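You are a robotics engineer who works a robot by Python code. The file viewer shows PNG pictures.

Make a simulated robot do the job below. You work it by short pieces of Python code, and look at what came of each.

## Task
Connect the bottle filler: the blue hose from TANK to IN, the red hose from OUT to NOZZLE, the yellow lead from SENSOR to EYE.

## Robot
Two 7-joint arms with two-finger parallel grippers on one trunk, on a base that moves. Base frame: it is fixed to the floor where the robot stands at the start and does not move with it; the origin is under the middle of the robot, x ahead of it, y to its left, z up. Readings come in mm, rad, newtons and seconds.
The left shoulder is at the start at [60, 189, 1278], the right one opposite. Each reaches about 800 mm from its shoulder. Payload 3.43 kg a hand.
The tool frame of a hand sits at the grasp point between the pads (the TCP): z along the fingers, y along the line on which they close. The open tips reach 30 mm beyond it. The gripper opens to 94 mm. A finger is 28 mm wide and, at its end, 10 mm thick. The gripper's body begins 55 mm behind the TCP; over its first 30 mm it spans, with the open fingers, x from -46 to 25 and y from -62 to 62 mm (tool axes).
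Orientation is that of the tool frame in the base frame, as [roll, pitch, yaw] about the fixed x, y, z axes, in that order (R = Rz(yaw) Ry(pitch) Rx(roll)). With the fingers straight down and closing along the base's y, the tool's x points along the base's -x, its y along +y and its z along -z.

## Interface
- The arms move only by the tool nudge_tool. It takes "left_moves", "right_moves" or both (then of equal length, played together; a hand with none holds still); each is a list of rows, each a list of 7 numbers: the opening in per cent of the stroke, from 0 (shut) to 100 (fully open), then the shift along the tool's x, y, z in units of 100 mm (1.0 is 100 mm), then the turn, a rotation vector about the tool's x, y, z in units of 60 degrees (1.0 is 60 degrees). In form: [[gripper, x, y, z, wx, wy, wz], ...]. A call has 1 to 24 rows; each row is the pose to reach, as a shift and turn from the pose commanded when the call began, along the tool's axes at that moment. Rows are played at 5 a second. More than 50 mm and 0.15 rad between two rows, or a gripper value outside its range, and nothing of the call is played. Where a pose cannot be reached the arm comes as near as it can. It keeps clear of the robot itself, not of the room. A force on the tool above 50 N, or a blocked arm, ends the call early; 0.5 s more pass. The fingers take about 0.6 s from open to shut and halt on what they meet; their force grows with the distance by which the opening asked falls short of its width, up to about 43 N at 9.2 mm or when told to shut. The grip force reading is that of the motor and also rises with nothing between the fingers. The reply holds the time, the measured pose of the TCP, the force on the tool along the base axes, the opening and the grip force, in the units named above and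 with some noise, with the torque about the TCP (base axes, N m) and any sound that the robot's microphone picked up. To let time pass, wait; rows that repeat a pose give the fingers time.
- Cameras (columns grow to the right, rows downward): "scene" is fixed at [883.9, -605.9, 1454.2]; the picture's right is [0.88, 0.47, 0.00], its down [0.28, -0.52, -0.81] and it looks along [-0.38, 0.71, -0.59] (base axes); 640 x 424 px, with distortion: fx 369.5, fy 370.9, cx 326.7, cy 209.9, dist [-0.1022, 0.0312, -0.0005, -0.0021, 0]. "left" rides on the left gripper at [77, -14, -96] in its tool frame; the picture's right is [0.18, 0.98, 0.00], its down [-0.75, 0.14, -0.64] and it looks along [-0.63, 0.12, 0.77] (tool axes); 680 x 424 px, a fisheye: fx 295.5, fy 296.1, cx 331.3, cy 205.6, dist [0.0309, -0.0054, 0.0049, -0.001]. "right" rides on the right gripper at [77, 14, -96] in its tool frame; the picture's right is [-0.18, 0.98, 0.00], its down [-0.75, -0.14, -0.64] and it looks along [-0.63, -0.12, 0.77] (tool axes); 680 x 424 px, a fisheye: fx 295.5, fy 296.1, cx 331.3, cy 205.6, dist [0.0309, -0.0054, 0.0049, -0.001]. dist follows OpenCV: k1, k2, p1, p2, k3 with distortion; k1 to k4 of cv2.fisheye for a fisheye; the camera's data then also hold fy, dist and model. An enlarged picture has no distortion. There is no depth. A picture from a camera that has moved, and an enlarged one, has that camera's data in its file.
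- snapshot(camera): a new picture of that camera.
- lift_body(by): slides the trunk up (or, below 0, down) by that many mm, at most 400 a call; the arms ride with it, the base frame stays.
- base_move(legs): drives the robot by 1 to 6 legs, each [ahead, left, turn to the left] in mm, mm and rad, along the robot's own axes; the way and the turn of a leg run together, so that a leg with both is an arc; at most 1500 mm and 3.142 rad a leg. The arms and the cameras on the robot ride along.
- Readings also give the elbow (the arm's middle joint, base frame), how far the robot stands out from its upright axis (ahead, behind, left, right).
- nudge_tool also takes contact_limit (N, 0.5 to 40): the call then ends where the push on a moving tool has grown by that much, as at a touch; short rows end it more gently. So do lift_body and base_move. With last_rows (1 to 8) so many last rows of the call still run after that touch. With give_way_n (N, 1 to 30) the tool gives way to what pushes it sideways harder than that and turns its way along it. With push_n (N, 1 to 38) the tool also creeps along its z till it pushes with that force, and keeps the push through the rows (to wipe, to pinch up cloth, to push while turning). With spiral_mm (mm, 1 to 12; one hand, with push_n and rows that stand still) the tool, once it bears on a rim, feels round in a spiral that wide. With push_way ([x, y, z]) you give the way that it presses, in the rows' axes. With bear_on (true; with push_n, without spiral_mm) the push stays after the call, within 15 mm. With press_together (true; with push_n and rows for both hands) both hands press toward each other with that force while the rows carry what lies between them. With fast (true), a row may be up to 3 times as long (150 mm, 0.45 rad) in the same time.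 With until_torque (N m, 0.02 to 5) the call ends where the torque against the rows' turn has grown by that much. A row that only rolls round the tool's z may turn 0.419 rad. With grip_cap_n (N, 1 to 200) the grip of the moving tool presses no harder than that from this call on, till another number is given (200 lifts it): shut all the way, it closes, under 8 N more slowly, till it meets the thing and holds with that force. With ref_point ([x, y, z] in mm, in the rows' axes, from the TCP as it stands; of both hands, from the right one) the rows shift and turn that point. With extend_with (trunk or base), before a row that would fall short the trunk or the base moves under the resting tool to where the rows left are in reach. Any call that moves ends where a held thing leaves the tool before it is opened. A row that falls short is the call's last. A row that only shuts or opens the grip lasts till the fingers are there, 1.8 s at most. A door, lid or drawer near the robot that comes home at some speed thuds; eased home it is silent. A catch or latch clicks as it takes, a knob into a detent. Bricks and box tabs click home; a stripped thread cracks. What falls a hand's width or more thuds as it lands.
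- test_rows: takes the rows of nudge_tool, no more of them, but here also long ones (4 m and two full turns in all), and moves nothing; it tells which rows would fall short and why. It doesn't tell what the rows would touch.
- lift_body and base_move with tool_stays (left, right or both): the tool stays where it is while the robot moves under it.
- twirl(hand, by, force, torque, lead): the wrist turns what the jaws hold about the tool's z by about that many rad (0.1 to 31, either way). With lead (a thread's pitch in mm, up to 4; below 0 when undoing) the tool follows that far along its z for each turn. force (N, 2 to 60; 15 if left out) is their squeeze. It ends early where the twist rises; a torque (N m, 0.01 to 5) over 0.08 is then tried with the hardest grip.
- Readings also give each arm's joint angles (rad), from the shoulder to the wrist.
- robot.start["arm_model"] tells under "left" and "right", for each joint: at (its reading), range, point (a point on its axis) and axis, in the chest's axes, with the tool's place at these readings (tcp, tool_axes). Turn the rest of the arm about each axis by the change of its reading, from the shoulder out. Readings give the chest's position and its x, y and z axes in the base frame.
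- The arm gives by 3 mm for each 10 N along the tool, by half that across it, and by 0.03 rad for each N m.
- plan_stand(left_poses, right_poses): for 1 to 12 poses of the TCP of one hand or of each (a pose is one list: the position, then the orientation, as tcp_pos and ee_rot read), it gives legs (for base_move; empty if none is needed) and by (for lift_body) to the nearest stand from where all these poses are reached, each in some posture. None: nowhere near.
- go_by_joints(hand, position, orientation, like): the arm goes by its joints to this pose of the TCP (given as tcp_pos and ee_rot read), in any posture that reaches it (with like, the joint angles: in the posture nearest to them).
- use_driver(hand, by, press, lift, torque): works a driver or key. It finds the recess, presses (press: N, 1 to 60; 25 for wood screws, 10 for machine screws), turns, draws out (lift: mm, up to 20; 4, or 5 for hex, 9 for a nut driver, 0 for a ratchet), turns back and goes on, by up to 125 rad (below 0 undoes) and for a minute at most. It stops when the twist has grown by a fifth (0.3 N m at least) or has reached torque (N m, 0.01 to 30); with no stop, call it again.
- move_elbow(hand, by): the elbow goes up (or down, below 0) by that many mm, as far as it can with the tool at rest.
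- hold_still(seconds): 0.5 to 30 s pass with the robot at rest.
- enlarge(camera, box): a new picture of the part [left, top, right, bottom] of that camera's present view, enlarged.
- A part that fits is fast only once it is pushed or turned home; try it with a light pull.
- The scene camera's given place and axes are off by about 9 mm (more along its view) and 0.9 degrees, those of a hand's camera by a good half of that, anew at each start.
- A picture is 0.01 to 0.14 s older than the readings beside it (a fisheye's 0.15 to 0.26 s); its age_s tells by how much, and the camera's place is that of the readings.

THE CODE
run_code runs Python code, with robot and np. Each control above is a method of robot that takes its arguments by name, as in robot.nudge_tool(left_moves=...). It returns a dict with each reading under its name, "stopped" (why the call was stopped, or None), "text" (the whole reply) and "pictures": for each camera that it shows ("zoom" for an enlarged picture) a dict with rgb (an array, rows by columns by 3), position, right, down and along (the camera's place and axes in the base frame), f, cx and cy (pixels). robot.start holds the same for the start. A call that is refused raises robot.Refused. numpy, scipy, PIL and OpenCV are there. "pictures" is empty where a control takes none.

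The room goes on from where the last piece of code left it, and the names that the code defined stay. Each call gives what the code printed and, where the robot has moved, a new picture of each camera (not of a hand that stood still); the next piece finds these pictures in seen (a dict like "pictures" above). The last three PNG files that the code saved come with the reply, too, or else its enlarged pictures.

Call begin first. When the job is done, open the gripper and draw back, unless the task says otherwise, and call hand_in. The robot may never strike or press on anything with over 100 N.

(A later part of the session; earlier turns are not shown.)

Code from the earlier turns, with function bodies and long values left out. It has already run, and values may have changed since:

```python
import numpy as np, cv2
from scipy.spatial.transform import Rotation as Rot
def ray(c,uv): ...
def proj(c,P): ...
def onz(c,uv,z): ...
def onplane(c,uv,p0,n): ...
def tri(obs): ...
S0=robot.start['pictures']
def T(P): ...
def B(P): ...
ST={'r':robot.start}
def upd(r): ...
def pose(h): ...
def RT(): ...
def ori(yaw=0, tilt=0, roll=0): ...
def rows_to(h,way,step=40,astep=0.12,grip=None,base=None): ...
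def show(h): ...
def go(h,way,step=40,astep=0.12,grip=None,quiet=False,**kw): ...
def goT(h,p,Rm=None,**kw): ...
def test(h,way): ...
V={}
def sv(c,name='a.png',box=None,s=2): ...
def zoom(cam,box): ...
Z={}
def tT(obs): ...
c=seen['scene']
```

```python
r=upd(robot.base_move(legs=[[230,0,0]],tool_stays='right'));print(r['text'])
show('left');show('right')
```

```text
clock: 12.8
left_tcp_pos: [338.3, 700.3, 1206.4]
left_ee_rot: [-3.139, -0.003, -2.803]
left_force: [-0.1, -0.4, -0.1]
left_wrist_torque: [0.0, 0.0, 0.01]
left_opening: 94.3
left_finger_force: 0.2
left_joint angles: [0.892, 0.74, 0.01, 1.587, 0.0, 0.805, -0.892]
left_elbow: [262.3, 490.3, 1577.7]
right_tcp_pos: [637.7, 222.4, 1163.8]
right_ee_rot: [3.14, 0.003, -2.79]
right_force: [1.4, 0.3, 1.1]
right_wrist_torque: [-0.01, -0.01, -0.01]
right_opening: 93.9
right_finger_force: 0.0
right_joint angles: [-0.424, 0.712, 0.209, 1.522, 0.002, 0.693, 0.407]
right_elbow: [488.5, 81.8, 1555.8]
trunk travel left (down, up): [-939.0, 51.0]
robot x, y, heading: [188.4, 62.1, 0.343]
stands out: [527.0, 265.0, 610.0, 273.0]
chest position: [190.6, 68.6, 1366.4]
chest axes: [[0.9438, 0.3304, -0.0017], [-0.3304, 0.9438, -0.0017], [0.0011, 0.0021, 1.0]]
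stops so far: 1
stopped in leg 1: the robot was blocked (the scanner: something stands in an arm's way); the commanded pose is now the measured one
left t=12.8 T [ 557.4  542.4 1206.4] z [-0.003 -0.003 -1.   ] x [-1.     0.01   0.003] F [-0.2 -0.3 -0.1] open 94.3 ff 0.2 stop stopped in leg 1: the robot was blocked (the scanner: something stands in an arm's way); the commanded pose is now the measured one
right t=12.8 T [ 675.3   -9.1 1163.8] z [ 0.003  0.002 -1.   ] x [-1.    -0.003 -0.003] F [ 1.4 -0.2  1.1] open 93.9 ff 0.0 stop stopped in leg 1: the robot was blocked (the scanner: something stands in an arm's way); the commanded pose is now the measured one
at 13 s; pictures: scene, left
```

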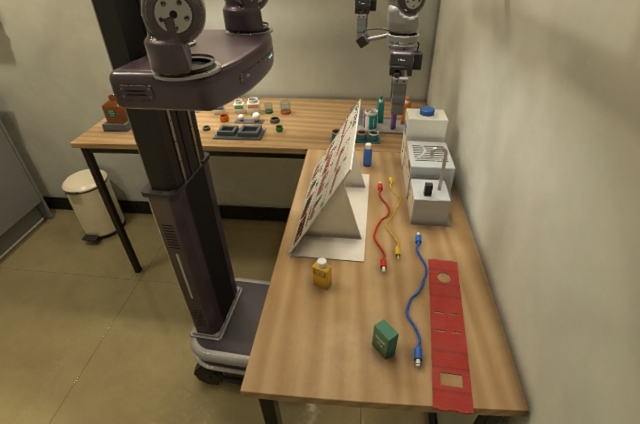

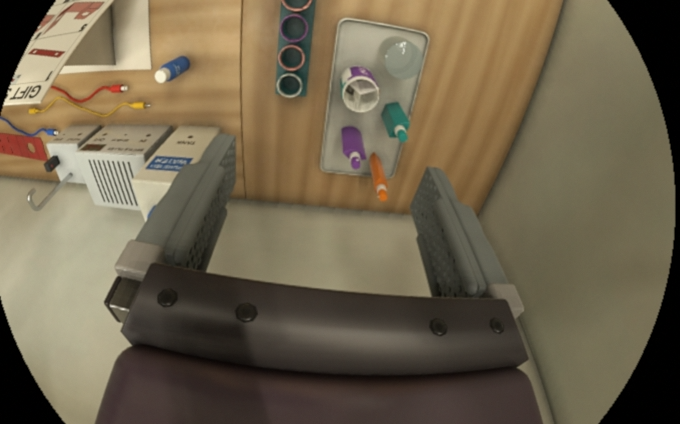

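```python
V['l2']=seen['left']
goT('right',[540,-100,1230],ori())
goT('left',[500,400,1230],ori())
r=upd(robot.base_move(legs=[[130,0,0]]));print(r['text'])
show('left');show('right')
```

```text
right t=15.0 T [ 541.3 -101.3 1233.7] z [ 0.003  0.002 -1.   ] x [-1.    -0.003 -0.003] F [ 0.6 -0.6 -0.4] open 93.9 ff 0.0 stop None
left t=16.2 T [ 497.8  396.4 1227.9] z [ 0.001  0.007 -1.   ] x [-1.     0.003 -0.001] F [ 0.5 -0.4  0.3] open 94.3 ff 0.0 stop None
clock: 20.4
left_tcp_pos: [402.0, 570.7, 1228.3]
left_ee_rot: [3.14, -0.001, -2.796]
left_force: [-0.2, -0.8, 0.3]
left_wrist_torque: [-0.02, 0.0, -0.01]
left_opening: 94.3
left_finger_force: 0.0
left_joint angles: [0.745, 0.295, 0.155, 2.143, -0.003, 0.546, -0.733]
left_elbow: [323.7, 420.4, 1648.8]
right_tcp_pos: [612.5, 114.4, 1234.2]
right_ee_rot: [3.14, 0.003, -2.79]
right_force: [-0.1, -0.2, -0.3]
right_wrist_torque: [-0.01, -0.01, 0.01]
right_opening: 93.9
right_finger_force: 0.1
right_joint angles: [-0.318, 0.136, 0.323, 2.131, 0.002, 0.545, 0.3]
right_elbow: [474.9, 8.2, 1650.7]
trunk travel left (down, up): [-939.0, 51.0]
robot x, y, heading: [258.3, 91.7, 0.332]
stands out: [392.0, 265.0, 467.0, 270.0]
chest position: [259.7, 92.0, 1366.1]
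chest axes: [[0.9438, 0.3304, -0.0009], [-0.3304, 0.9438, -0.0009], [0.0006, 0.0011, 1.0]]
stops so far: 2
stopped in leg 1: the robot was blocked (the scanner: something stands in an arm's way); the commanded pose is now the measured one
left t=20.4 T [ 572.9  398.8 1228.3] z [-0.001  0.002 -1.   ] x [-1.     0.003  0.001] F [-0.5 -0.7  0.3] open 94.3 ff 0.0 stop stopped in leg 1: the robot was blocked (the scanner: something stands in an arm's way); the commanded pose is now the measured one
right t=20.4 T [ 614.7 -102.  1234.2] z [ 0.003  0.002 -1.   ] x [-1.    -0.003 -0.003] F [-0.2 -0.2 -0.3] open 93.9 ff 0.1 stop stopped in leg 1: the robot was blocked (the scanner: something stands in an arm's way); the commanded pose is now the measured one
at 20 s; pictures: scene, right, left
```

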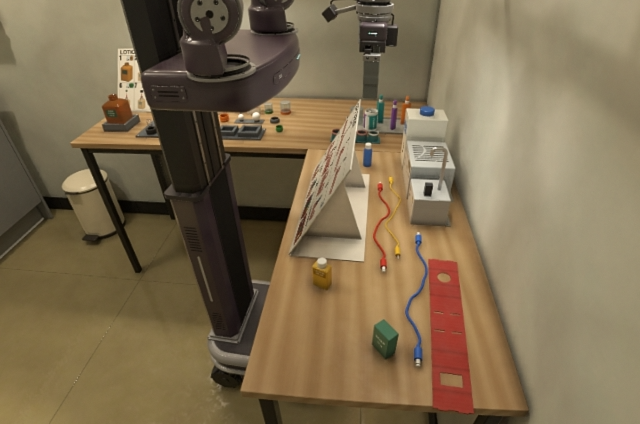

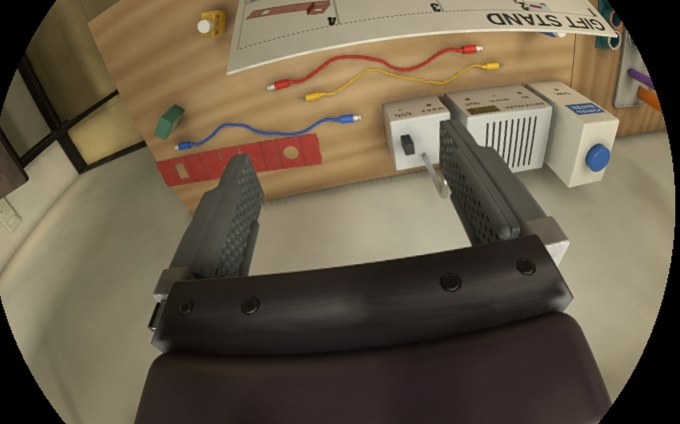

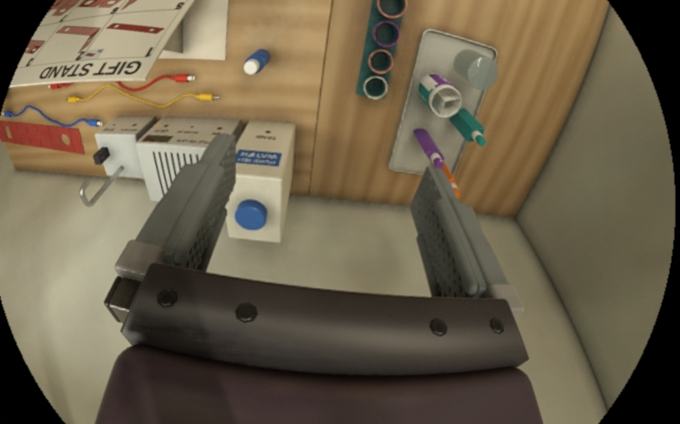

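```python
V['l3']=seen['left'];V['r4']=seen['right']
Z['f']=zoom('left',[130,80,310,200]);Z['f_tcp']=pose('left')
print(test('left',[(B([620,400,1330]),ori(yaw=0,tilt=100))]))
```

```text
left hand would fall short: row 3, 4 (row 3: joint 2, 6 at its end (1 is at the shoulder); short by 15.0 mm and 0.227 rad; another posture of the arm reaches the last pose; with extend_with the robot looks for a place from which the rows are in reach)
at 20 s; pictures: scene, 031_zoom.png
```

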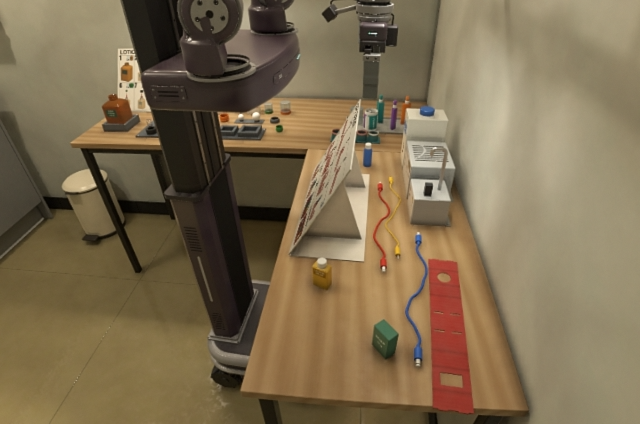

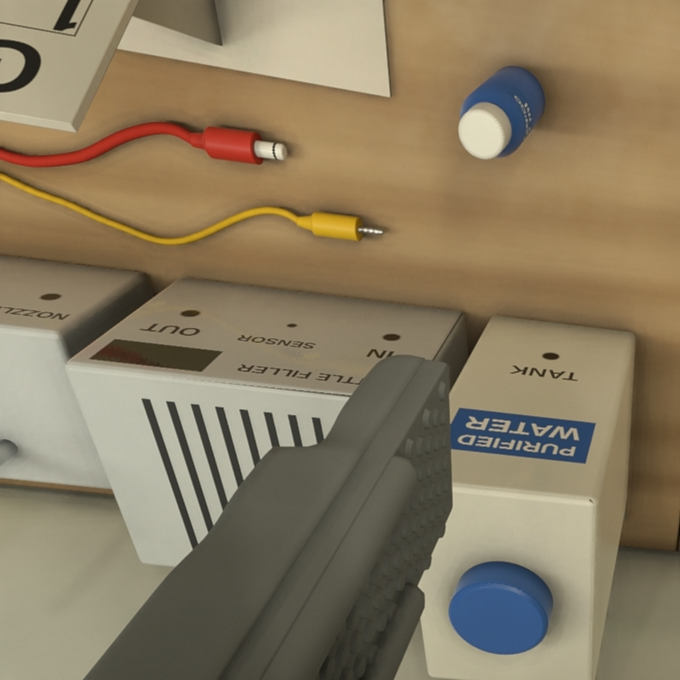

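```python
w=[(B([640,560,1380]),ori(yaw=-15,tilt=95))]
t=test('left',w);print(t)
if 'short' not in t:
    go('left',w)
    V['l4']=robot.snapshot(camera='left')['pictures']['left']
    print(ST['r']['left_joint angles'])
```

```text
left hand would fall short: row 3, 4 (row 3: joint 6 at its end (1 is at the shoulder); short by 48.0 mm and 0.349 rad; another posture of the arm reaches the last pose; with extend_with the robot looks for a place from which the rows are in reach)
at 20 s; pictures: scene
```

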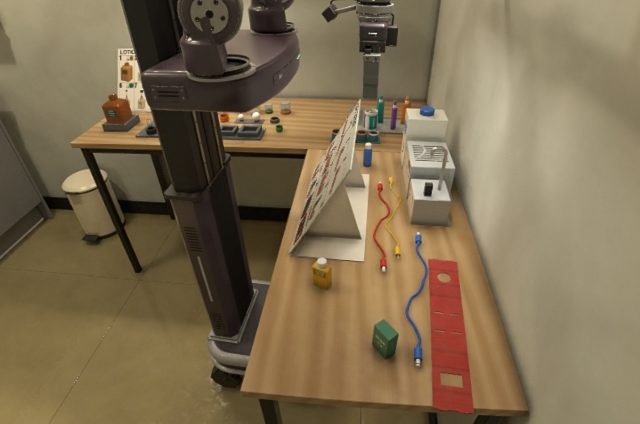

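```python
AM=robot.start['arm_model']
from scipy.optimize import least_squares
def chest():
    r=ST['r'];return np.array(r['chest position']),np.array(r['chest axes']).T
def fk(h,q,ch=None):
    m=AM[h];cp,cR=chest() if ch is None else ch
    Rr=np.eye(3);t=np.zeros(3);pts=[]
    for i in range(7):
        a=np.array(m['axis'][i]);a=a/np.linalg.norm(a);p=np.array(m['point'][i])
        pts.append(cp+cR@(Rr@p+t))
        Ri=Rot.from_rotvec(a*(q[i]-m['at'][i])).as_matrix()
        t=Rr@(p-Ri@p)+t;Rr=Rr@Ri
    return cp+cR@(Rr@np.array(m['tcp'])+t),cR@Rr@np.array(m['tool_axes']).T,np.array(pts)
def ik(h,p,Rm,q0=None,ch=None):
    q0=np.array(ST['r'][h+'_joint angles'] if q0 is None else q0);rg=np.array(AM[h]['range'])
    q0=np.clip(q0,rg[:,0]+1e-3,rg[:,1]-1e-3)
    def f(q):
        pp,RR,_=fk(h,q,ch);return np.r_[pp-p,300*Rot.from_matrix(RR@Rm.T).as_rotvec(),1.0*(q-q0)]
    s=least_squares(f,q0,bounds=(rg[:,0],rg[:,1]));return s.x,np.linalg.norm(s.fun[:6])
for h in ['left','right']:
    p,Rm,pts=fk(h,ST['r'][h+'_joint angles']);print(p-pose(h)[0],Rot.from_matrix(Rm@pose(h)[1].T).as_rotvec());print(T(pts))
for P,o in [([640,560,1380],ori(-15,95)),([740,420,1450],ori(0,90)),([650,650,1450],ori(40,100)),([720,520,1400],ori(30,80))]:
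    print(ik('left',B(P),o))
```

```text
[ 0.005 -2.105  0.477] [ 0.002 -0.002  0.001]
[[ 336.412  184.102 1266.579]
 [ 336.311  184.1   1366.579]
 [ 370.667  214.871 1518.479]
 [ 445.109  281.928 1646.439]
 [ 500.723  331.903 1590.648]
 [ 572.048  396.137 1433.777]
 [ 572.142  396.363 1363.777]]
[-0.232 -2.65  -0.573] [ 0.003 -0.002  0.001]
[[ 331.757 -193.555 1266.419]
 [ 331.648 -193.575 1366.419]
 [ 352.183 -187.156 1523.706]
 [ 448.835 -156.746 1650.768]
 [ 520.282 -134.17  1595.246]
 [ 612.321 -105.101 1438.622]
 [ 612.678 -104.865 1368.624]]
(array([ 1.091, -0.313,  1.658,  0.705,  1.74 ,  0.96 , -2.068]), np.float64(155.72236916777985))
(array([ 0.834, -0.314,  1.03 ,  1.558,  2.105,  0.96 , -2.424]), np.float64(23.53685908804145))
(array([ 1.141,  0.434,  0.207,  1.895, -0.458, -1.196,  0.259]), np.float64(0.011927522239547104))
(array([ 0.857,  0.255,  0.209,  2.121, -0.417, -0.874,  0.22 ]), np.float64(0.011781378322512515))
at 20 s; pictures: none, as the robot has not moved
```

```python
w=[(B([620,560,1320]),ori(35,45)),(B([650,650,1480]),ori(45,115))]
t=test('left',w);print(t)
if 'short' not in t:
    go('left',w)
    V['l4']=robot.snapshot(camera='left')['pictures']['left']
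    print(ST['r']['left_joint angles'])
```

```text
left hand would fall short: row 5 (row 5: joint 2, 3, 6 at its end (1 is at the shoulder); short by 8.0 mm and 0.07 rad; another posture of the arm reaches the last pose; with extend_with the robot looks for a place from which the rows are in reach)
at 20 s; pictures: scene
```

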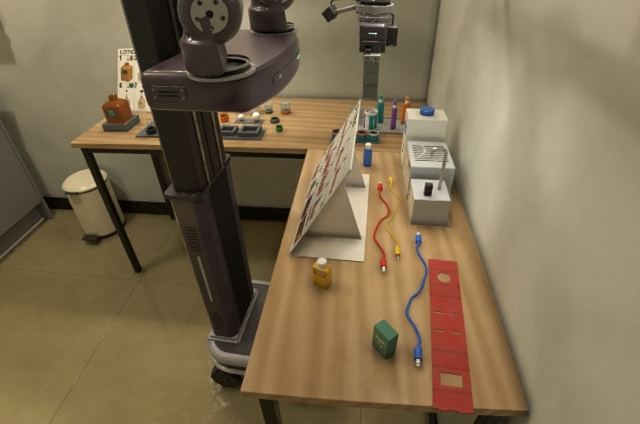

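```python
for w in ([(B([600,560,1300]),ori(54,30)),(B([660,640,1480]),ori(54,110))],):
    t=test('left',w);print(t)
    if 'short' not in t:
        go('left',w,astep=0.14)
        V['l4']=robot.snapshot(camera='left')['pictures']['left']
        print(ST['r']['left_joint angles'])
```

```text
left hand would fall short: row 4, 5, 6 (row 4: joint 2 at its end (1 is at the shoulder); short by 11.0 mm and 0.07 rad; another posture of the arm reaches the last pose; with extend_with the robot looks for a place from which the rows are in reach)
at 20 s; pictures: scene
```

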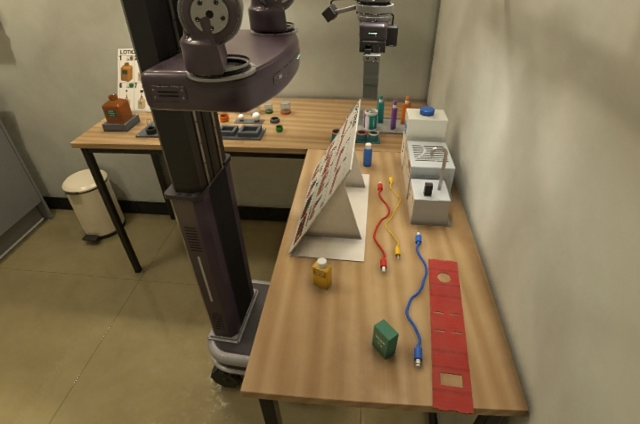

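```python
Wp=np.array([560,420,1440.])
def aboutw(Wp,o): return (B(Wp)+205*o[:,2],o)
w=[aboutw(Wp,ori(46,0))]+[aboutw(Wp,ori(46,a)) for a in (30,60,90,115)]
t=test('left',w);print(t)
if 'short' not in t:
    go('left',w,astep=0.14)
    V['l4']=robot.snapshot(camera='left')['pictures']['left']
    print(ST['r']['left_joint angles'])
```

```text
every row is in reach
left t=25.8 T [ 687.1  552.  1529.6] z [0.626 0.655 0.423] x [ 0.293  0.305 -0.906] F [ 0.2  0.5 -0.4] open 94.3 ff 0.1 stop None
[0.82, 0.143, 0.398, 1.976, 0.0, -1.382, 0.002]
at 26 s; pictures: scene, left
```

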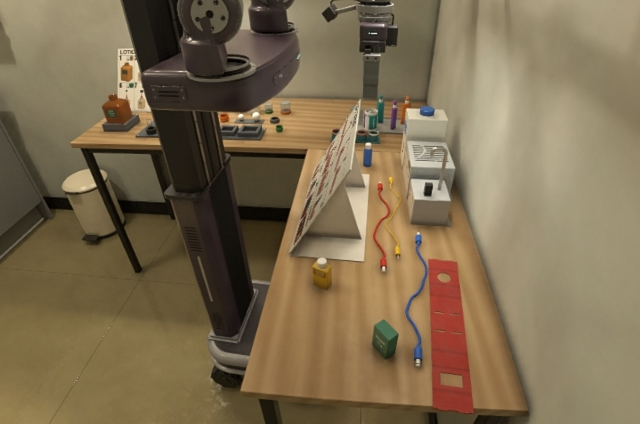

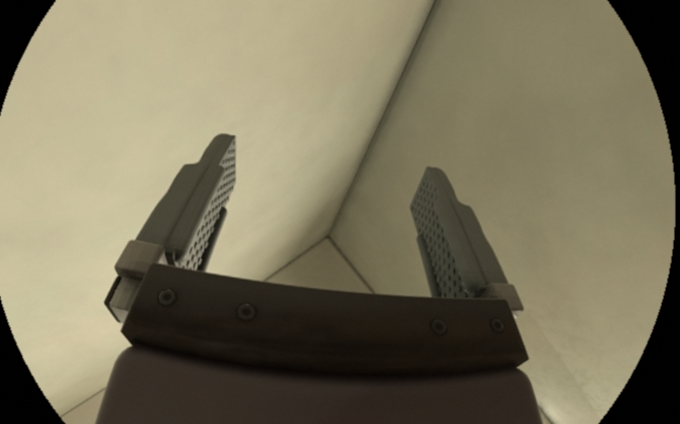

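```python
w=[aboutw(Wp,ori(46,a)) for a in (90,60,30,0)]+[(B([600,400,1230]),ori(0,0))]
go('left',w,astep=0.145)
obs={
'TANK':[('c',(294,551)),('f',(550.5,356))],
'IN':[('a',(567,391)),('e',(577,403)),('f',(391.5,337)),('c',(195,576))],
'SENSOR':[('a',(445.5,421)),('e',(434,437)),('f',(291.5,325))],
'OUT':[('a',(329,449.5)),('e',(298.5,469)),('f',(190,313))],
'NOZZLE':[('a',(181.5,486)),('e',(123.5,511.5)),('f',(51,296.5))],
'EYE':[('a',(82.5,510)),('e',(6,540)),('d',(602,442))],
'fill_top_r':[('a',(320,507)),('e',(272,546)),('f',(69,364))],
'fill_bot_r':[('a',(245,444)),('e',(208,459)),('f',(184,277))],
'fill_bot_l':[('a',(576,362)),('e',(591,365)),('f',(462,311))],
'noz_top_l':[('a',(251,498)),('e',(199,533)),('f',(62,335))],
'tank_top_l':[('c',(536,568)),('f',(592,501))],
'signbase':[('a',(565,89)),('e',(565,39)),('f',(390,96))],
'support':[('a',(367,111)),('e',(329,62)),('f',(221,44))],
'bottlecap':[('c',(363,375)),('f',(484,134))],
}
for k,o in obs.items(): print(k,tT([(Z[a],uv) for a,uv in o]))
print(tT([(Z['f'],(76,128)),(V['r1'],(598,167)),(V['r4'],(616,36))]))
print(tT([(V['r1'],(293,218)),(V['r2'],(131,39)),(V['r3'],(79,65)),(V['r4'],(228,73))]))
```

```text
left t=31.5 T [ 600.   400.9 1227.3] z [-0.005 -0.001 -1.   ] x [-1.     0.005  0.005] F [-0.  -0.4 -0.1] open 94.3 ff 0.1 stop None
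TANK (array([727.4, 316.6, 860.2]), array([5.4, 5.4]))
IN (array([730.2, 228.4, 860.1]), array([2.4, 2.1, 7. , 2.6]))
SENSOR (array([733.9, 174.4, 860.2]), array([3. , 3. , 5.9]))
OUT (array([736.7, 120.7, 860.4]), array([2.9, 3. , 5.9]))
NOZZLE (array([740.6,  48.5, 860.4]), array([2.7, 2.9, 5.6]))
EYE (array([738.2,  -3.2, 866.6]), array([0.1, 0.2, 0.4]))
fill_top_r (array([739.8,  94. , 925.3]), array([3.7, 2.4, 6.1]))
fill_bot_r (array([740.9,  93.8, 811.2]), array([2.5, 2.9, 5.2]))
fill_bot_l (array([730.6, 256.4, 816. ]), array([2.5, 3.5, 5.2]))
noz_top_l (array([741.6,  73.3, 895.4]), array([4. , 2.4, 6.4]))
tank_top_l (array([725.8, 358.1, 996.5]), array([4.8, 4.8]))
signbase (array([620. , 221.3, 813.4]), array([2.7, 2.7, 5.5]))
support (array([611.4, 138.7, 812.4]), array([2.7, 2.9, 5.6]))
bottlecap (array([609.6, 286.3, 888.6]), array([5., 5.]))
(array([ 580.2,  218.2, 1062.9]), array([5. , 3. , 4.2]))
(array([ 583. , -191.4, 1065.9]), array([1. , 0.9, 0.9, 0.9]))
at 32 s; pictures: scene, left
```

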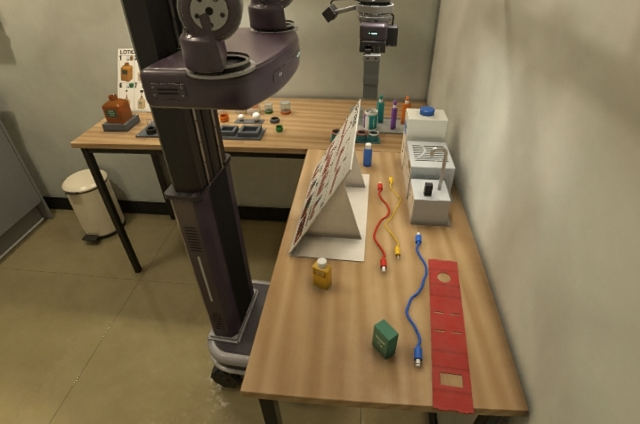

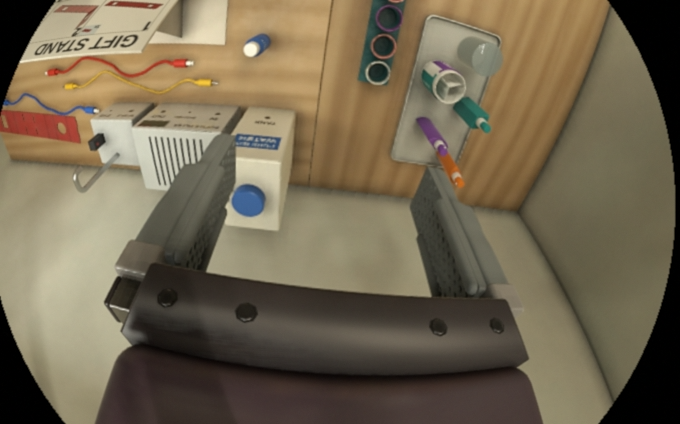

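```python
r=upd(robot.base_move(legs=[[0,-150,0]]));print(r['stopped'],T([*r['robot x, y, heading'][:2],0]),r['robot x, y, heading'])
show('left');show('right')
```

```text
stopped in leg 1: the robot was blocked (the scanner: something stands in an arm's way); the commanded pose is now the measured one [273.73  -19.816   0.   ] [264.0, 75.0, 0.339]
left t=34.0 T [ 599.4  383.5 1226.5] z [-0.003 -0.002 -1.   ] x [-1.     0.001  0.003] F [-0.3  0.5  0.3] open 94.3 ff 0.1 stop stopped in leg 1: the robot was blocked (the scanner: something stands in an arm's way); the commanded pose is now the measured one
right t=34.0 T [ 614.4 -120.9 1233. ] z [ 0.003  0.002 -1.   ] x [-1.    -0.003 -0.003] F [-1.   1.6  0.4] open 93.9 ff 0.0 stop stopped in leg 1: the robot was blocked (the scanner: something stands in an arm's way); the commanded pose is now the measured one
at 34 s; pictures: scene, right, left
```

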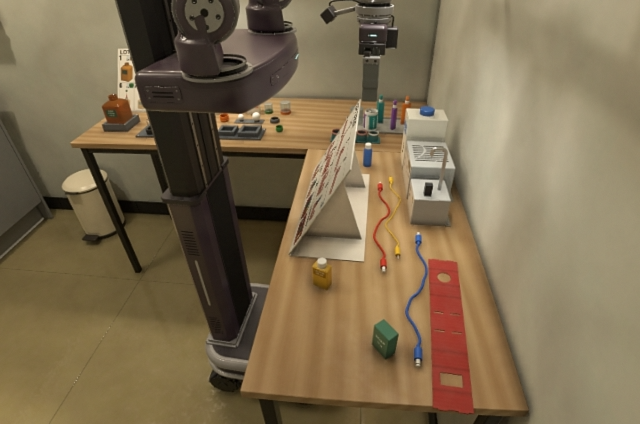

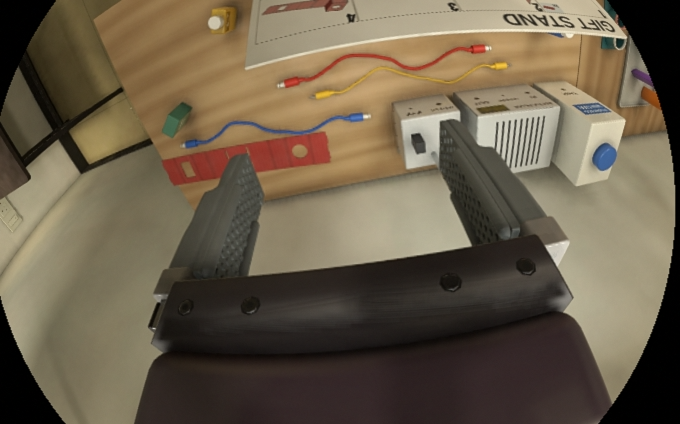

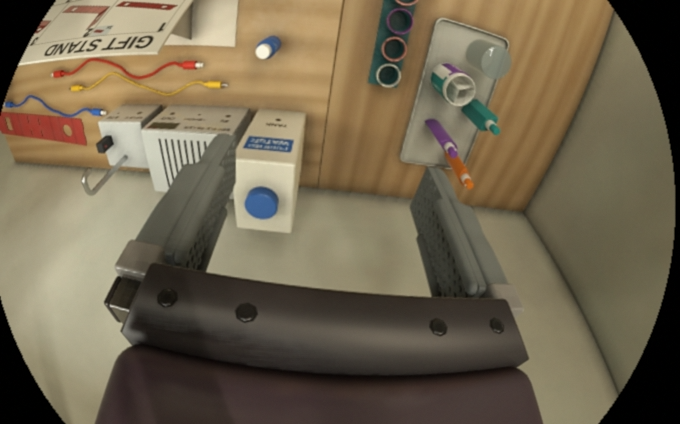

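```python
r=upd(robot.lift_body(by=45))
goT('left',[560,400,1330],ori());goT('right',[580,-260,1330],ori())
r=upd(robot.base_move(legs=[[0,-130,0]]));print(r['stopped'],T([*r['robot x, y, heading'][:2],0]),r['robot x, y, heading'])
show('left');show('right');print(r['text'])
```

```text
left t=36.9 T [ 563.   398.8 1329.9] z [-0.001 -0.002 -1.   ] x [-1.     0.001  0.001] F [0.1 0.7 0.7] open 94.3 ff 0.1 stop None
right t=37.7 T [ 603.8 -132.5 1258.3] z [-0.015 -0.004 -1.   ] x [-1.    -0.003  0.015] F [ 0.4 -0.4 -0.1] open 93.9 ff 0.0 stop stopped in row 2 (right hand): the arm was blocked; the commanded pose is now the measured one
None [ 268.266 -153.829    0.   ] [304.7, -52.8, 0.334]
left t=39.5 T [ 563.6  263.8 1331.6] z [-0.004  0.002 -1.   ] x [-1.     0.003  0.004] F [ 0.9  0.6 -0.3] open 94.3 ff 0.1 stop None
right t=39.5 T [ 603.7 -269.2 1257.6] z [-0.015 -0.001 -1.   ] x [-1.    -0.003  0.015] F [-0.1  0.7 -0.2] open 93.9 ff 0.1 stop None
clock: 39.5
left_tcp_pos: [439.4, 440.7, 1331.6]
left_ee_rot: [3.14, -0.004, -2.796]
left_force: [0.6, 0.9, -0.3]
left_wrist_torque: [0.02, -0.02, 0.01]
left_opening: 94.3
left_finger_force: 0.1
left_joint angles: [0.805, 0.206, 0.023, 2.087, -0.002, 0.827, -0.794]
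left_elbow: [346.4, 238.7, 1692.6]
right_tcp_pos: [659.4, -46.5, 1257.6]
right_ee_rot: [-3.141, -0.015, -2.79]
right_force: [-0.3, 0.6, -0.2]
right_wrist_torque: [0.01, -0.02, 0.0]
right_opening: 93.9
right_finger_force: 0.1
right_joint angles: [-0.283, 0.068, 0.412, 2.105, 0.005, 0.572, 0.262]
right_elbow: [521.6, -143.1, 1675.5]
the right forearm leant on something, up to 6 N
trunk travel left (down, up): [-964.0, 26.0]
robot x, y, heading: [304.7, -52.8, 0.334]
stands out: [387.0, 265.0, 483.0, 272.0]
chest position: [308.6, -51.1, 1391.2]
chest axes: [[0.9445, 0.3284, -0.0007], [-0.3284, 0.9445, 0.0017], [0.0012, -0.0013, 1.0]]
stops so far: 5
at 40 s; pictures: scene, right, left
```

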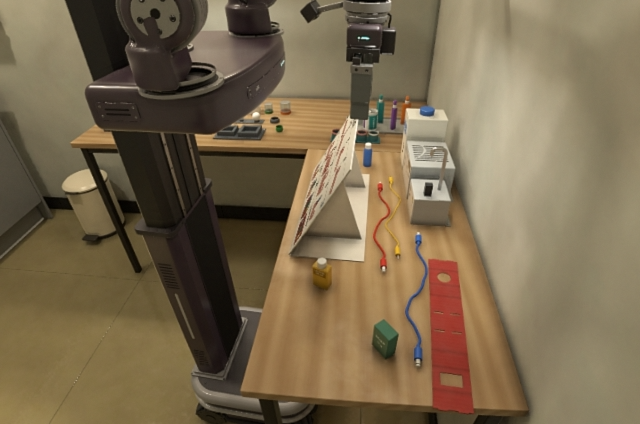

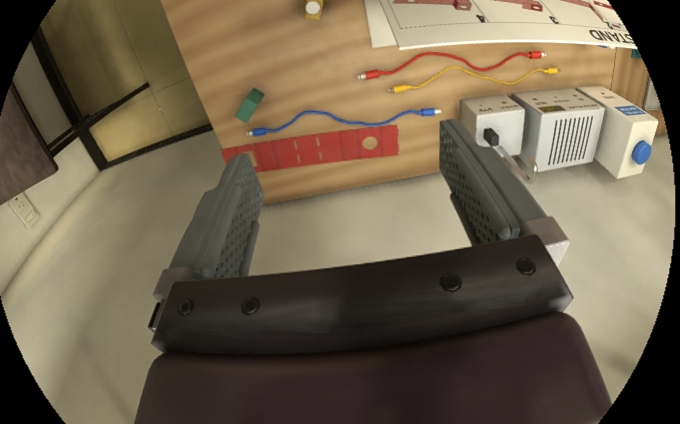

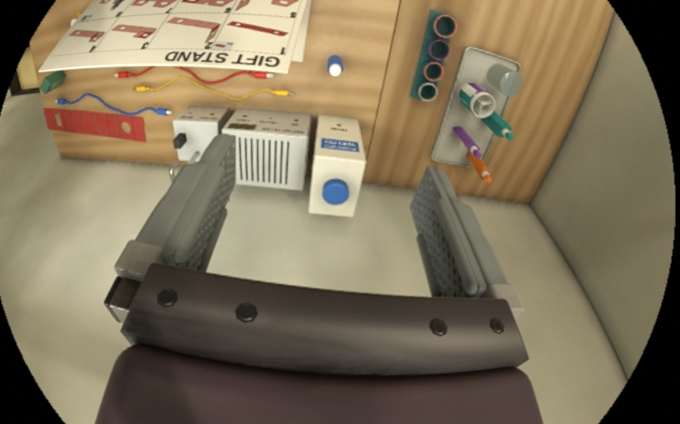

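```python
r=upd(robot.lift_body(by=-80));print(r['text'])
def arm(h): 
    print(h,'q',np.array(ST['r'][h+'_joint angles']));print(T(fk(h,ST['r'][h+'_joint angles'])[2]).round(0)[1:6].tolist())
arm('left');arm('right')
q=np.array(ST['r']['left_joint angles'])
for yaw,tilt in [(-90,90),(-70,100),(-60,100),(-45,110),(-90,70)]:
    o=ori(yaw,tilt);P,_=aboutw([500,400,1400],o)
    for q5 in (-1.5,1.5):
        q0=q.copy();q0[4]=q5;q0[5]=-1.2;q0[6]=0
        print(yaw,tilt,ik('left',P,o,q0))
```

```text
clock: 41.0
left_tcp_pos: [437.4, 443.8, 1252.8]
left_ee_rot: [3.141, -0.004, -2.797]
left_force: [0.1, 0.0, -0.2]
left_wrist_torque: [0.01, 0.01, 0.0]
left_opening: 94.3
left_finger_force: 0.0
left_joint angles: [0.806, 0.206, 0.021, 2.087, -0.002, 0.829, -0.794]
left_elbow: [345.9, 240.1, 1610.7]
right_tcp_pos: [658.7, -43.3, 1178.1]
right_ee_rot: [-3.139, -0.015, -2.788]
right_force: [0.6, -0.6, -0.1]
right_wrist_torque: [0.0, 0.0, -0.01]
right_opening: 93.9
right_finger_force: 0.0
right_joint angles: [-0.283, 0.066, 0.417, 2.103, 0.003, 0.571, 0.262]
right_elbow: [516.9, -142.8, 1595.0]
trunk travel left (down, up): [-884.0, 106.0]
robot x, y, heading: [304.6, -52.6, 0.334]
stands out: [387.0, 265.0, 486.0, 269.0]
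chest position: [307.5, -49.8, 1311.6]
chest axes: [[0.9445, 0.3286, -0.0006], [-0.3286, 0.9445, -0.0006], [0.0003, 0.0008, 1.0]]
stops so far: 5
left q [ 0.806  0.206  0.021  2.087 -0.002  0.829 -0.794]
[[333.0, 34.0, 1312.0], [356.0, 57.0, 1468.0], [405.0, 107.0, 1615.0], [466.0, 169.0, 1582.0], [561.0, 265.0, 1457.0]]
right q [-0.283  0.066  0.417  2.103  0.003  0.571  0.262]
[[328.0, -343.0, 1312.0], [338.0, -341.0, 1470.0], [438.0, -313.0, 1595.0], [511.0, -293.0, 1540.0], [605.0, -267.0, 1384.0]]
-90 90 (array([ 1.15 ,  0.606, -0.214,  2.151, -2.589, -2.007,  0.3  ]), np.float64(65.15225900057351))
-90 90 (array([ 1.498,  0.58 , -0.214,  2.259,  2.862, -2.007, -0.125]), np.float64(236.10631632028344))
-70 100 (array([ 1.127,  0.565, -0.214,  2.124, -2.07 , -2.007,  0.59 ]), np.float64(66.4831882247562))
-70 100 (array([ 1.98 ,  0.38 , -0.094,  2.566,  2.862, -2.007, -0.114]), np.float64(346.7686656911332))
-60 100 (array([ 1.137,  0.587, -0.214,  2.037, -1.906, -2.007,  0.699]), np.float64(33.767920407788516))
-60 100 (array([ 1.137,  0.587, -0.214,  2.037, -1.906, -2.007,  0.699]), np.float64(33.767922030900074))
-45 110 (array([ 1.157, -0.17 ,  1.601,  0.478, -1.332, -2.007,  1.352]), np.float64(0.13060810091190136))
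-45 110 (array([ 1.157, -0.17 ,  1.601,  0.477, -1.332, -2.007,  1.352]), np.float64(0.11153139398793034))
-90 70 (array([ 1.157,  0.52 ,  0.006,  1.845, -2.712, -1.929,  0.315]), np.float64(0.006202622405148898))
-90 70 (array([ 1.391,  0.232,  0.506,  1.598,  2.862, -2.007, -0.053]), np.float64(223.52482478578122))
at 41 s; pictures: scene, right, left
```

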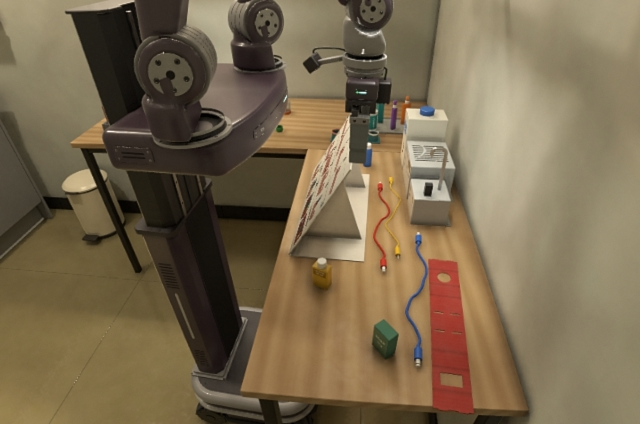

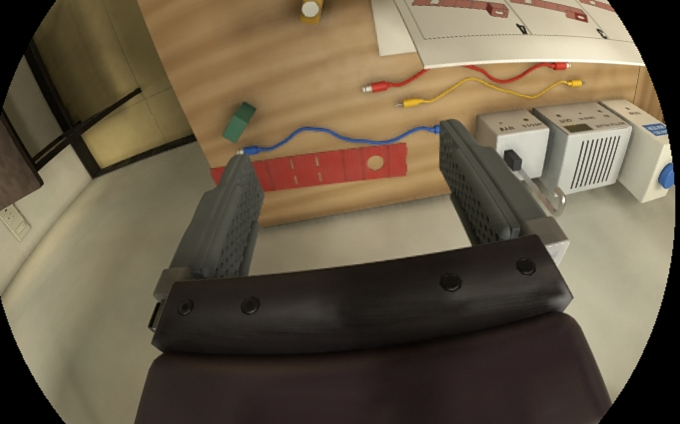

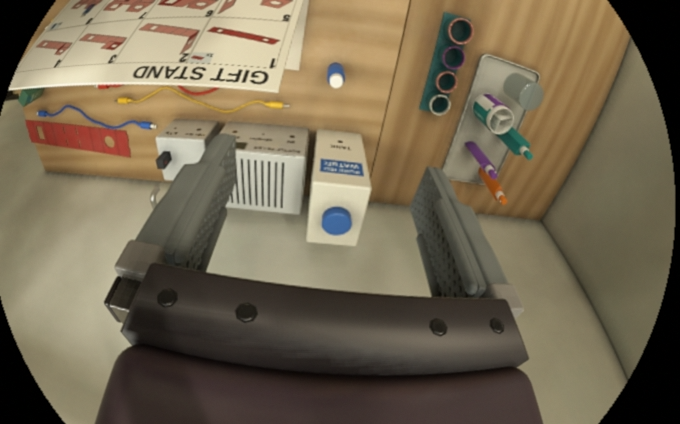

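```python
Wp=np.array([540,265,1400.])
w=[aboutw(Wp,ori(0,15)),aboutw(Wp,ori(0,60)),aboutw(Wp,ori(-25,105))]
q=None
for P,o in w:
    q,e=ik('left',P,o,q);print(q,e,T(P),T(fk('left',q)[2][3]))
t=test('left',w);print(t)
if 'short' not in t:
    go('left',w,astep=0.12)
    arm('left')
```

```text
[ 0.854  0.208  0.185  2.134  0.433  0.476 -1.212] 0.009631593846049526 [ 593.058  265.    1201.985] [ 416.875  127.787 1600.969]
[ 0.854 -0.069  0.667  1.832  1.742  0.713 -2.304] 0.021989835557766846 [ 717.535  265.    1297.5  ] [ 404.49   113.998 1582.313]
[ 0.597 -0.314  0.641  1.831  2.098  0.96  -2.303] 119.7913043774603 [ 719.462  181.315 1453.058] [ 361.926   53.357 1602.45 ]
left hand would fall short: row 4, 5 (row 4: joint 6 at its end (1 is at the shoulder); short by 41.0 mm and 0.209 rad; another posture of the arm reaches the last pose; with extend_with the robot looks for a place from which the rows are in reach)
at 41 s; pictures: scene
```

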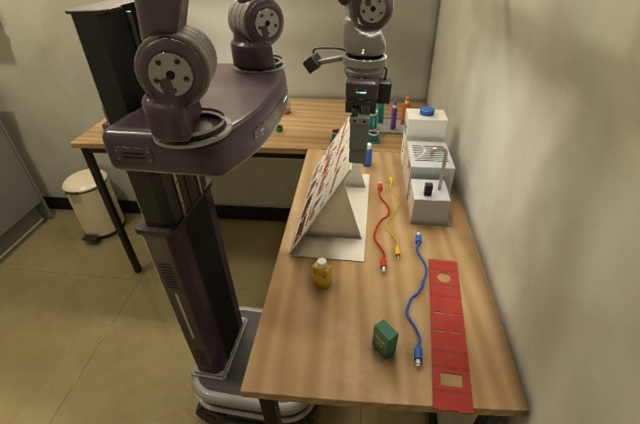

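```python
Wp=np.array([555,260,1400.])
w1=[aboutw(Wp,ori(46,a)) for a in (0,30,60,90)]
w2=[aboutw(Wp,ori(y,100)) for y in (20,0,-25)]
t=test('left',w1+w2);print(t)
if 'short' not in t:
    r=go('left',w1,astep=0.13)
    if not r['stopped']: r=go('left',w2,astep=0.1)
    arm('left')
    V['up1']=robot.snapshot(camera='left')['pictures']['left']
```

```text
every row is in reach
left t=46.4 T [ 697.8  408.3 1398.2] z [0.695 0.719 0.002] x [ 0.003 -0.001 -1.   ] F [ 0.6 -1.1  0.6] open 94.3 ff 0.0 stop None
left t=49.7 T [ 737.8  173.1 1434. ] z [ 0.893 -0.415  0.174] x [ 0.157 -0.075 -0.985] F [-0.   0.2  0. ] open 94.3 ff 0.1 stop None
left q [ 0.806  0.143  0.314  2.053 -1.189 -1.517  0.592]
[[333.0, 34.0, 1312.0], [349.0, 50.0, 1469.0], [420.0, 122.0, 1597.0], [476.0, 179.0, 1547.0], [552.0, 256.0, 1399.0]]
at 50 s; pictures: scene, left
```

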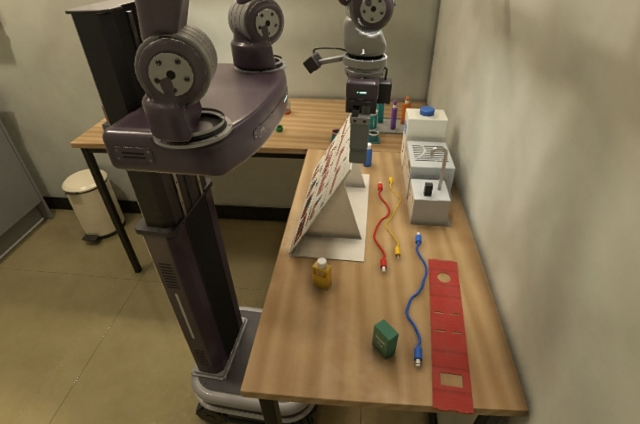

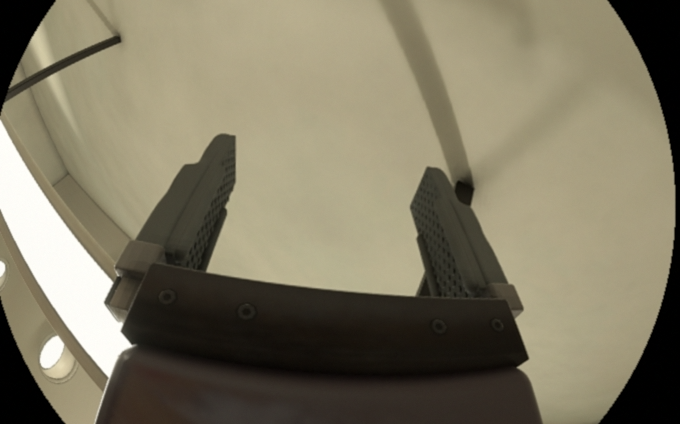

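```python
c=V['up1'];nU=B([1,0,0])
print(T(c['position']))
for uv in [(120,39),(10,97),(463,190),(425,280)]: print(uv,T(ray(c,uv)),T(onplane(c,uv,B([925,0,0]),nU)))
z=zoom('left',[380,130,540,310])
sv(c)
```

```text
[ 656.529  195.121 1341.4  ]
(120, 39) [ 0.434 -0.854  0.286] [ 925.    -333.082 1517.935]
(10, 97) [ 0.09  -0.945  0.314] [  925.    -2615.595  2273.897]
(463, 190) [0.795 0.207 0.57 ] [ 925.     265.076 1534.085]
(425, 280) [0.566 0.23  0.791] [ 925.     304.217 1716.499]
at 50 s; pictures: a.png
```

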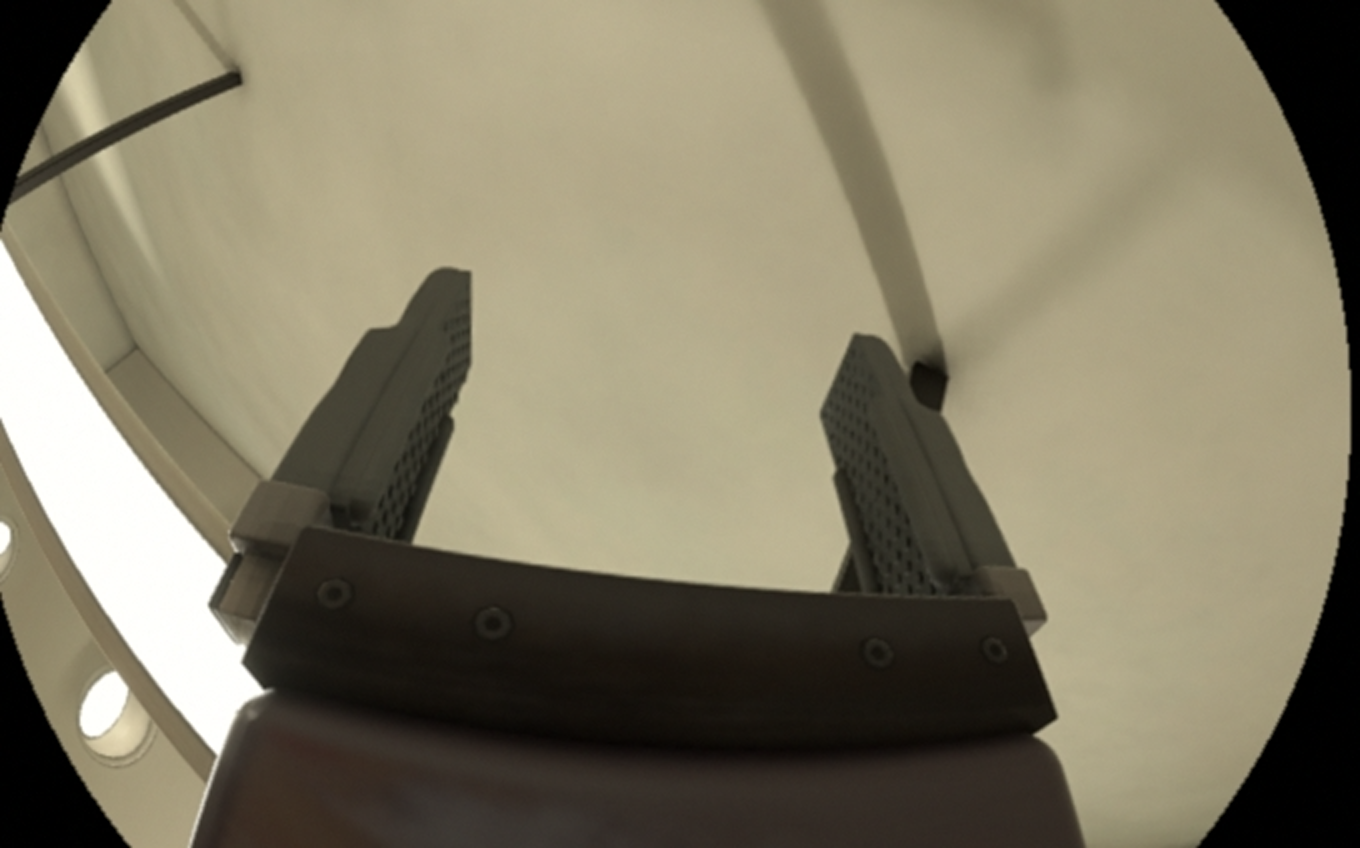

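```python
p,Rm=pose('left')
r=go('left',[(p+[0,0,-90],Rm)])
if not r['stopped']:
    r=upd(robot.base_move(legs=[[-200,0,0]]));print(r['stopped'],T([*r['robot x, y, heading'][:2],0]))
    V['up2']=robot.snapshot(camera='left')['pictures']['left'];sv(V['up2'])
```

```text
left t=50.8 T [ 737.3  172.8 1343.6] z [ 0.892 -0.418  0.175] x [ 0.158 -0.075 -0.985] F [-0.1 -0.1  0.3] open 94.3 ff 0.1 stop None
None [  72.842 -145.168    0.   ]
at 53 s; pictures: scene, right, left, a.png
```

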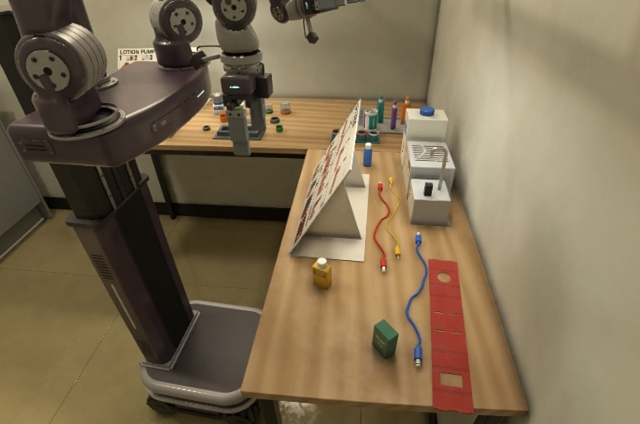

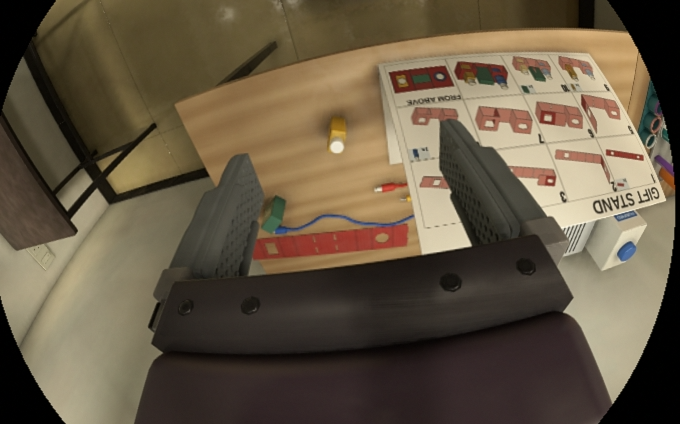

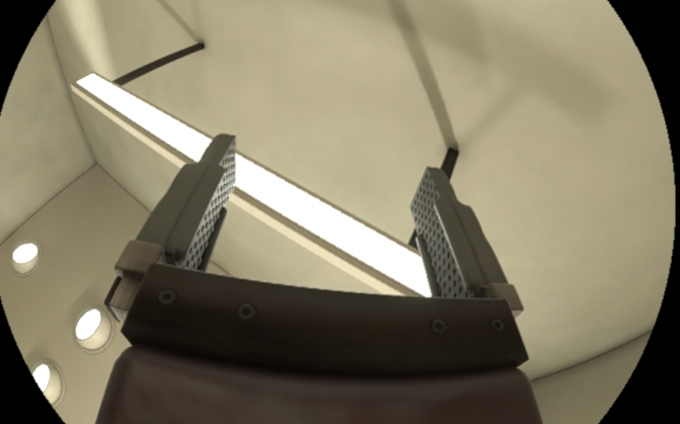

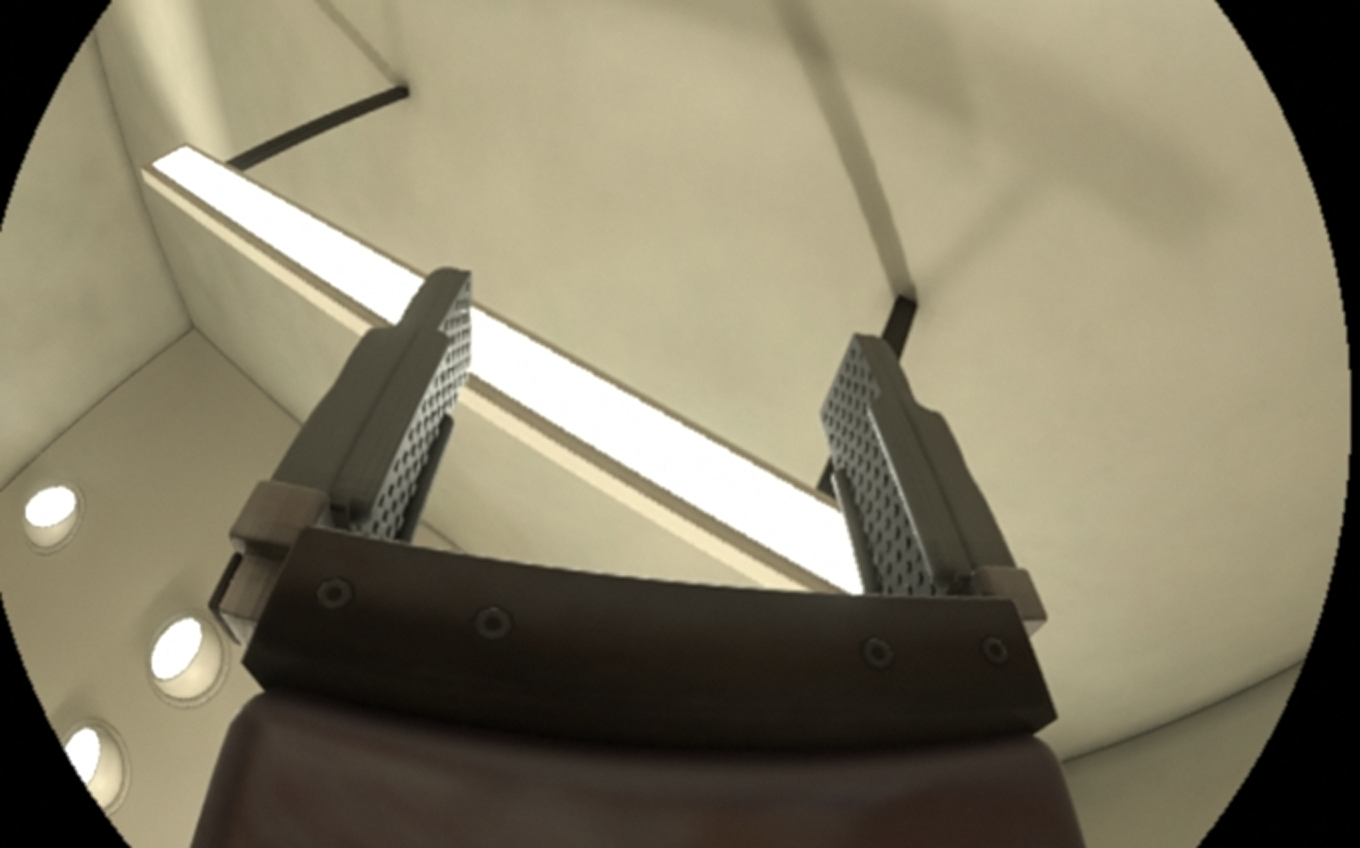

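```python
c1,c2=V['up1'],V['up2']
print('rootR',tT([(c1,(120,39)),(c2,(203,46))]))
print('rootL',tT([(c1,(464,183)),(c2,(453,150))]))
# lamp bottom edges: assume along v; intersect in u-z plane
def uz(a,b):
    A=[];bb=[]
    for c,uv in (a,b):
        d=T(ray(c,uv));p=T(c['position']);n=np.array([d[2],-d[0]]);A.append(n);bb.append(n@p[[0,2]])
    return np.linalg.solve(A,bb)
print('wall-side bottom edge',uz((c1,(100,254)),(c2,(300,187))),uz((c1,(50,180)),(c2,(160,108))))
print('robot-side bottom edge',uz((c1,(60,322)),(c2,(300,228))),uz((c1,(20,263)),(c2,(160,138))))
for uv in [(93,72),(71,84),(72,90),(116,83),(412,245),(300,237)]: print(uv,T(onz(c2,uv,1500)),T(ray(c2,uv)))
print(T(c2['position']))
```

```text
rootR (array([ 918. , -318. , 1511.2]), array([1.8, 1.8]))
rootL (array([ 916.4,  260.2, 1518. ]), array([1.5, 1.5]))
wall-side bottom edge [ 667.535 1501.958] [ 676.564 1496.936]
robot-side bottom edge [ 618.169 1502.459] [ 621.874 1487.9  ]
(93, 72) [ 688.437 -422.256 1500.   ] [ 0.332 -0.875  0.352]
(71, 84) [ 634.507 -422.963 1500.   ] [ 0.262 -0.896  0.359]
(72, 90) [ 623.653 -392.399 1500.   ] [ 0.257 -0.89   0.376]
(116, 83) [ 687.582 -317.869 1500.   ] [ 0.379 -0.833  0.403]
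(412, 245) [ 665.238  242.965 1500.   ] [0.642 0.138 0.754]
(300, 237) [ 607.022  135.56  1500.   ] [ 0.514 -0.207  0.832]
[ 453.244  197.385 1251.1  ]
at 53 s; pictures: none, as the robot has not moved
```

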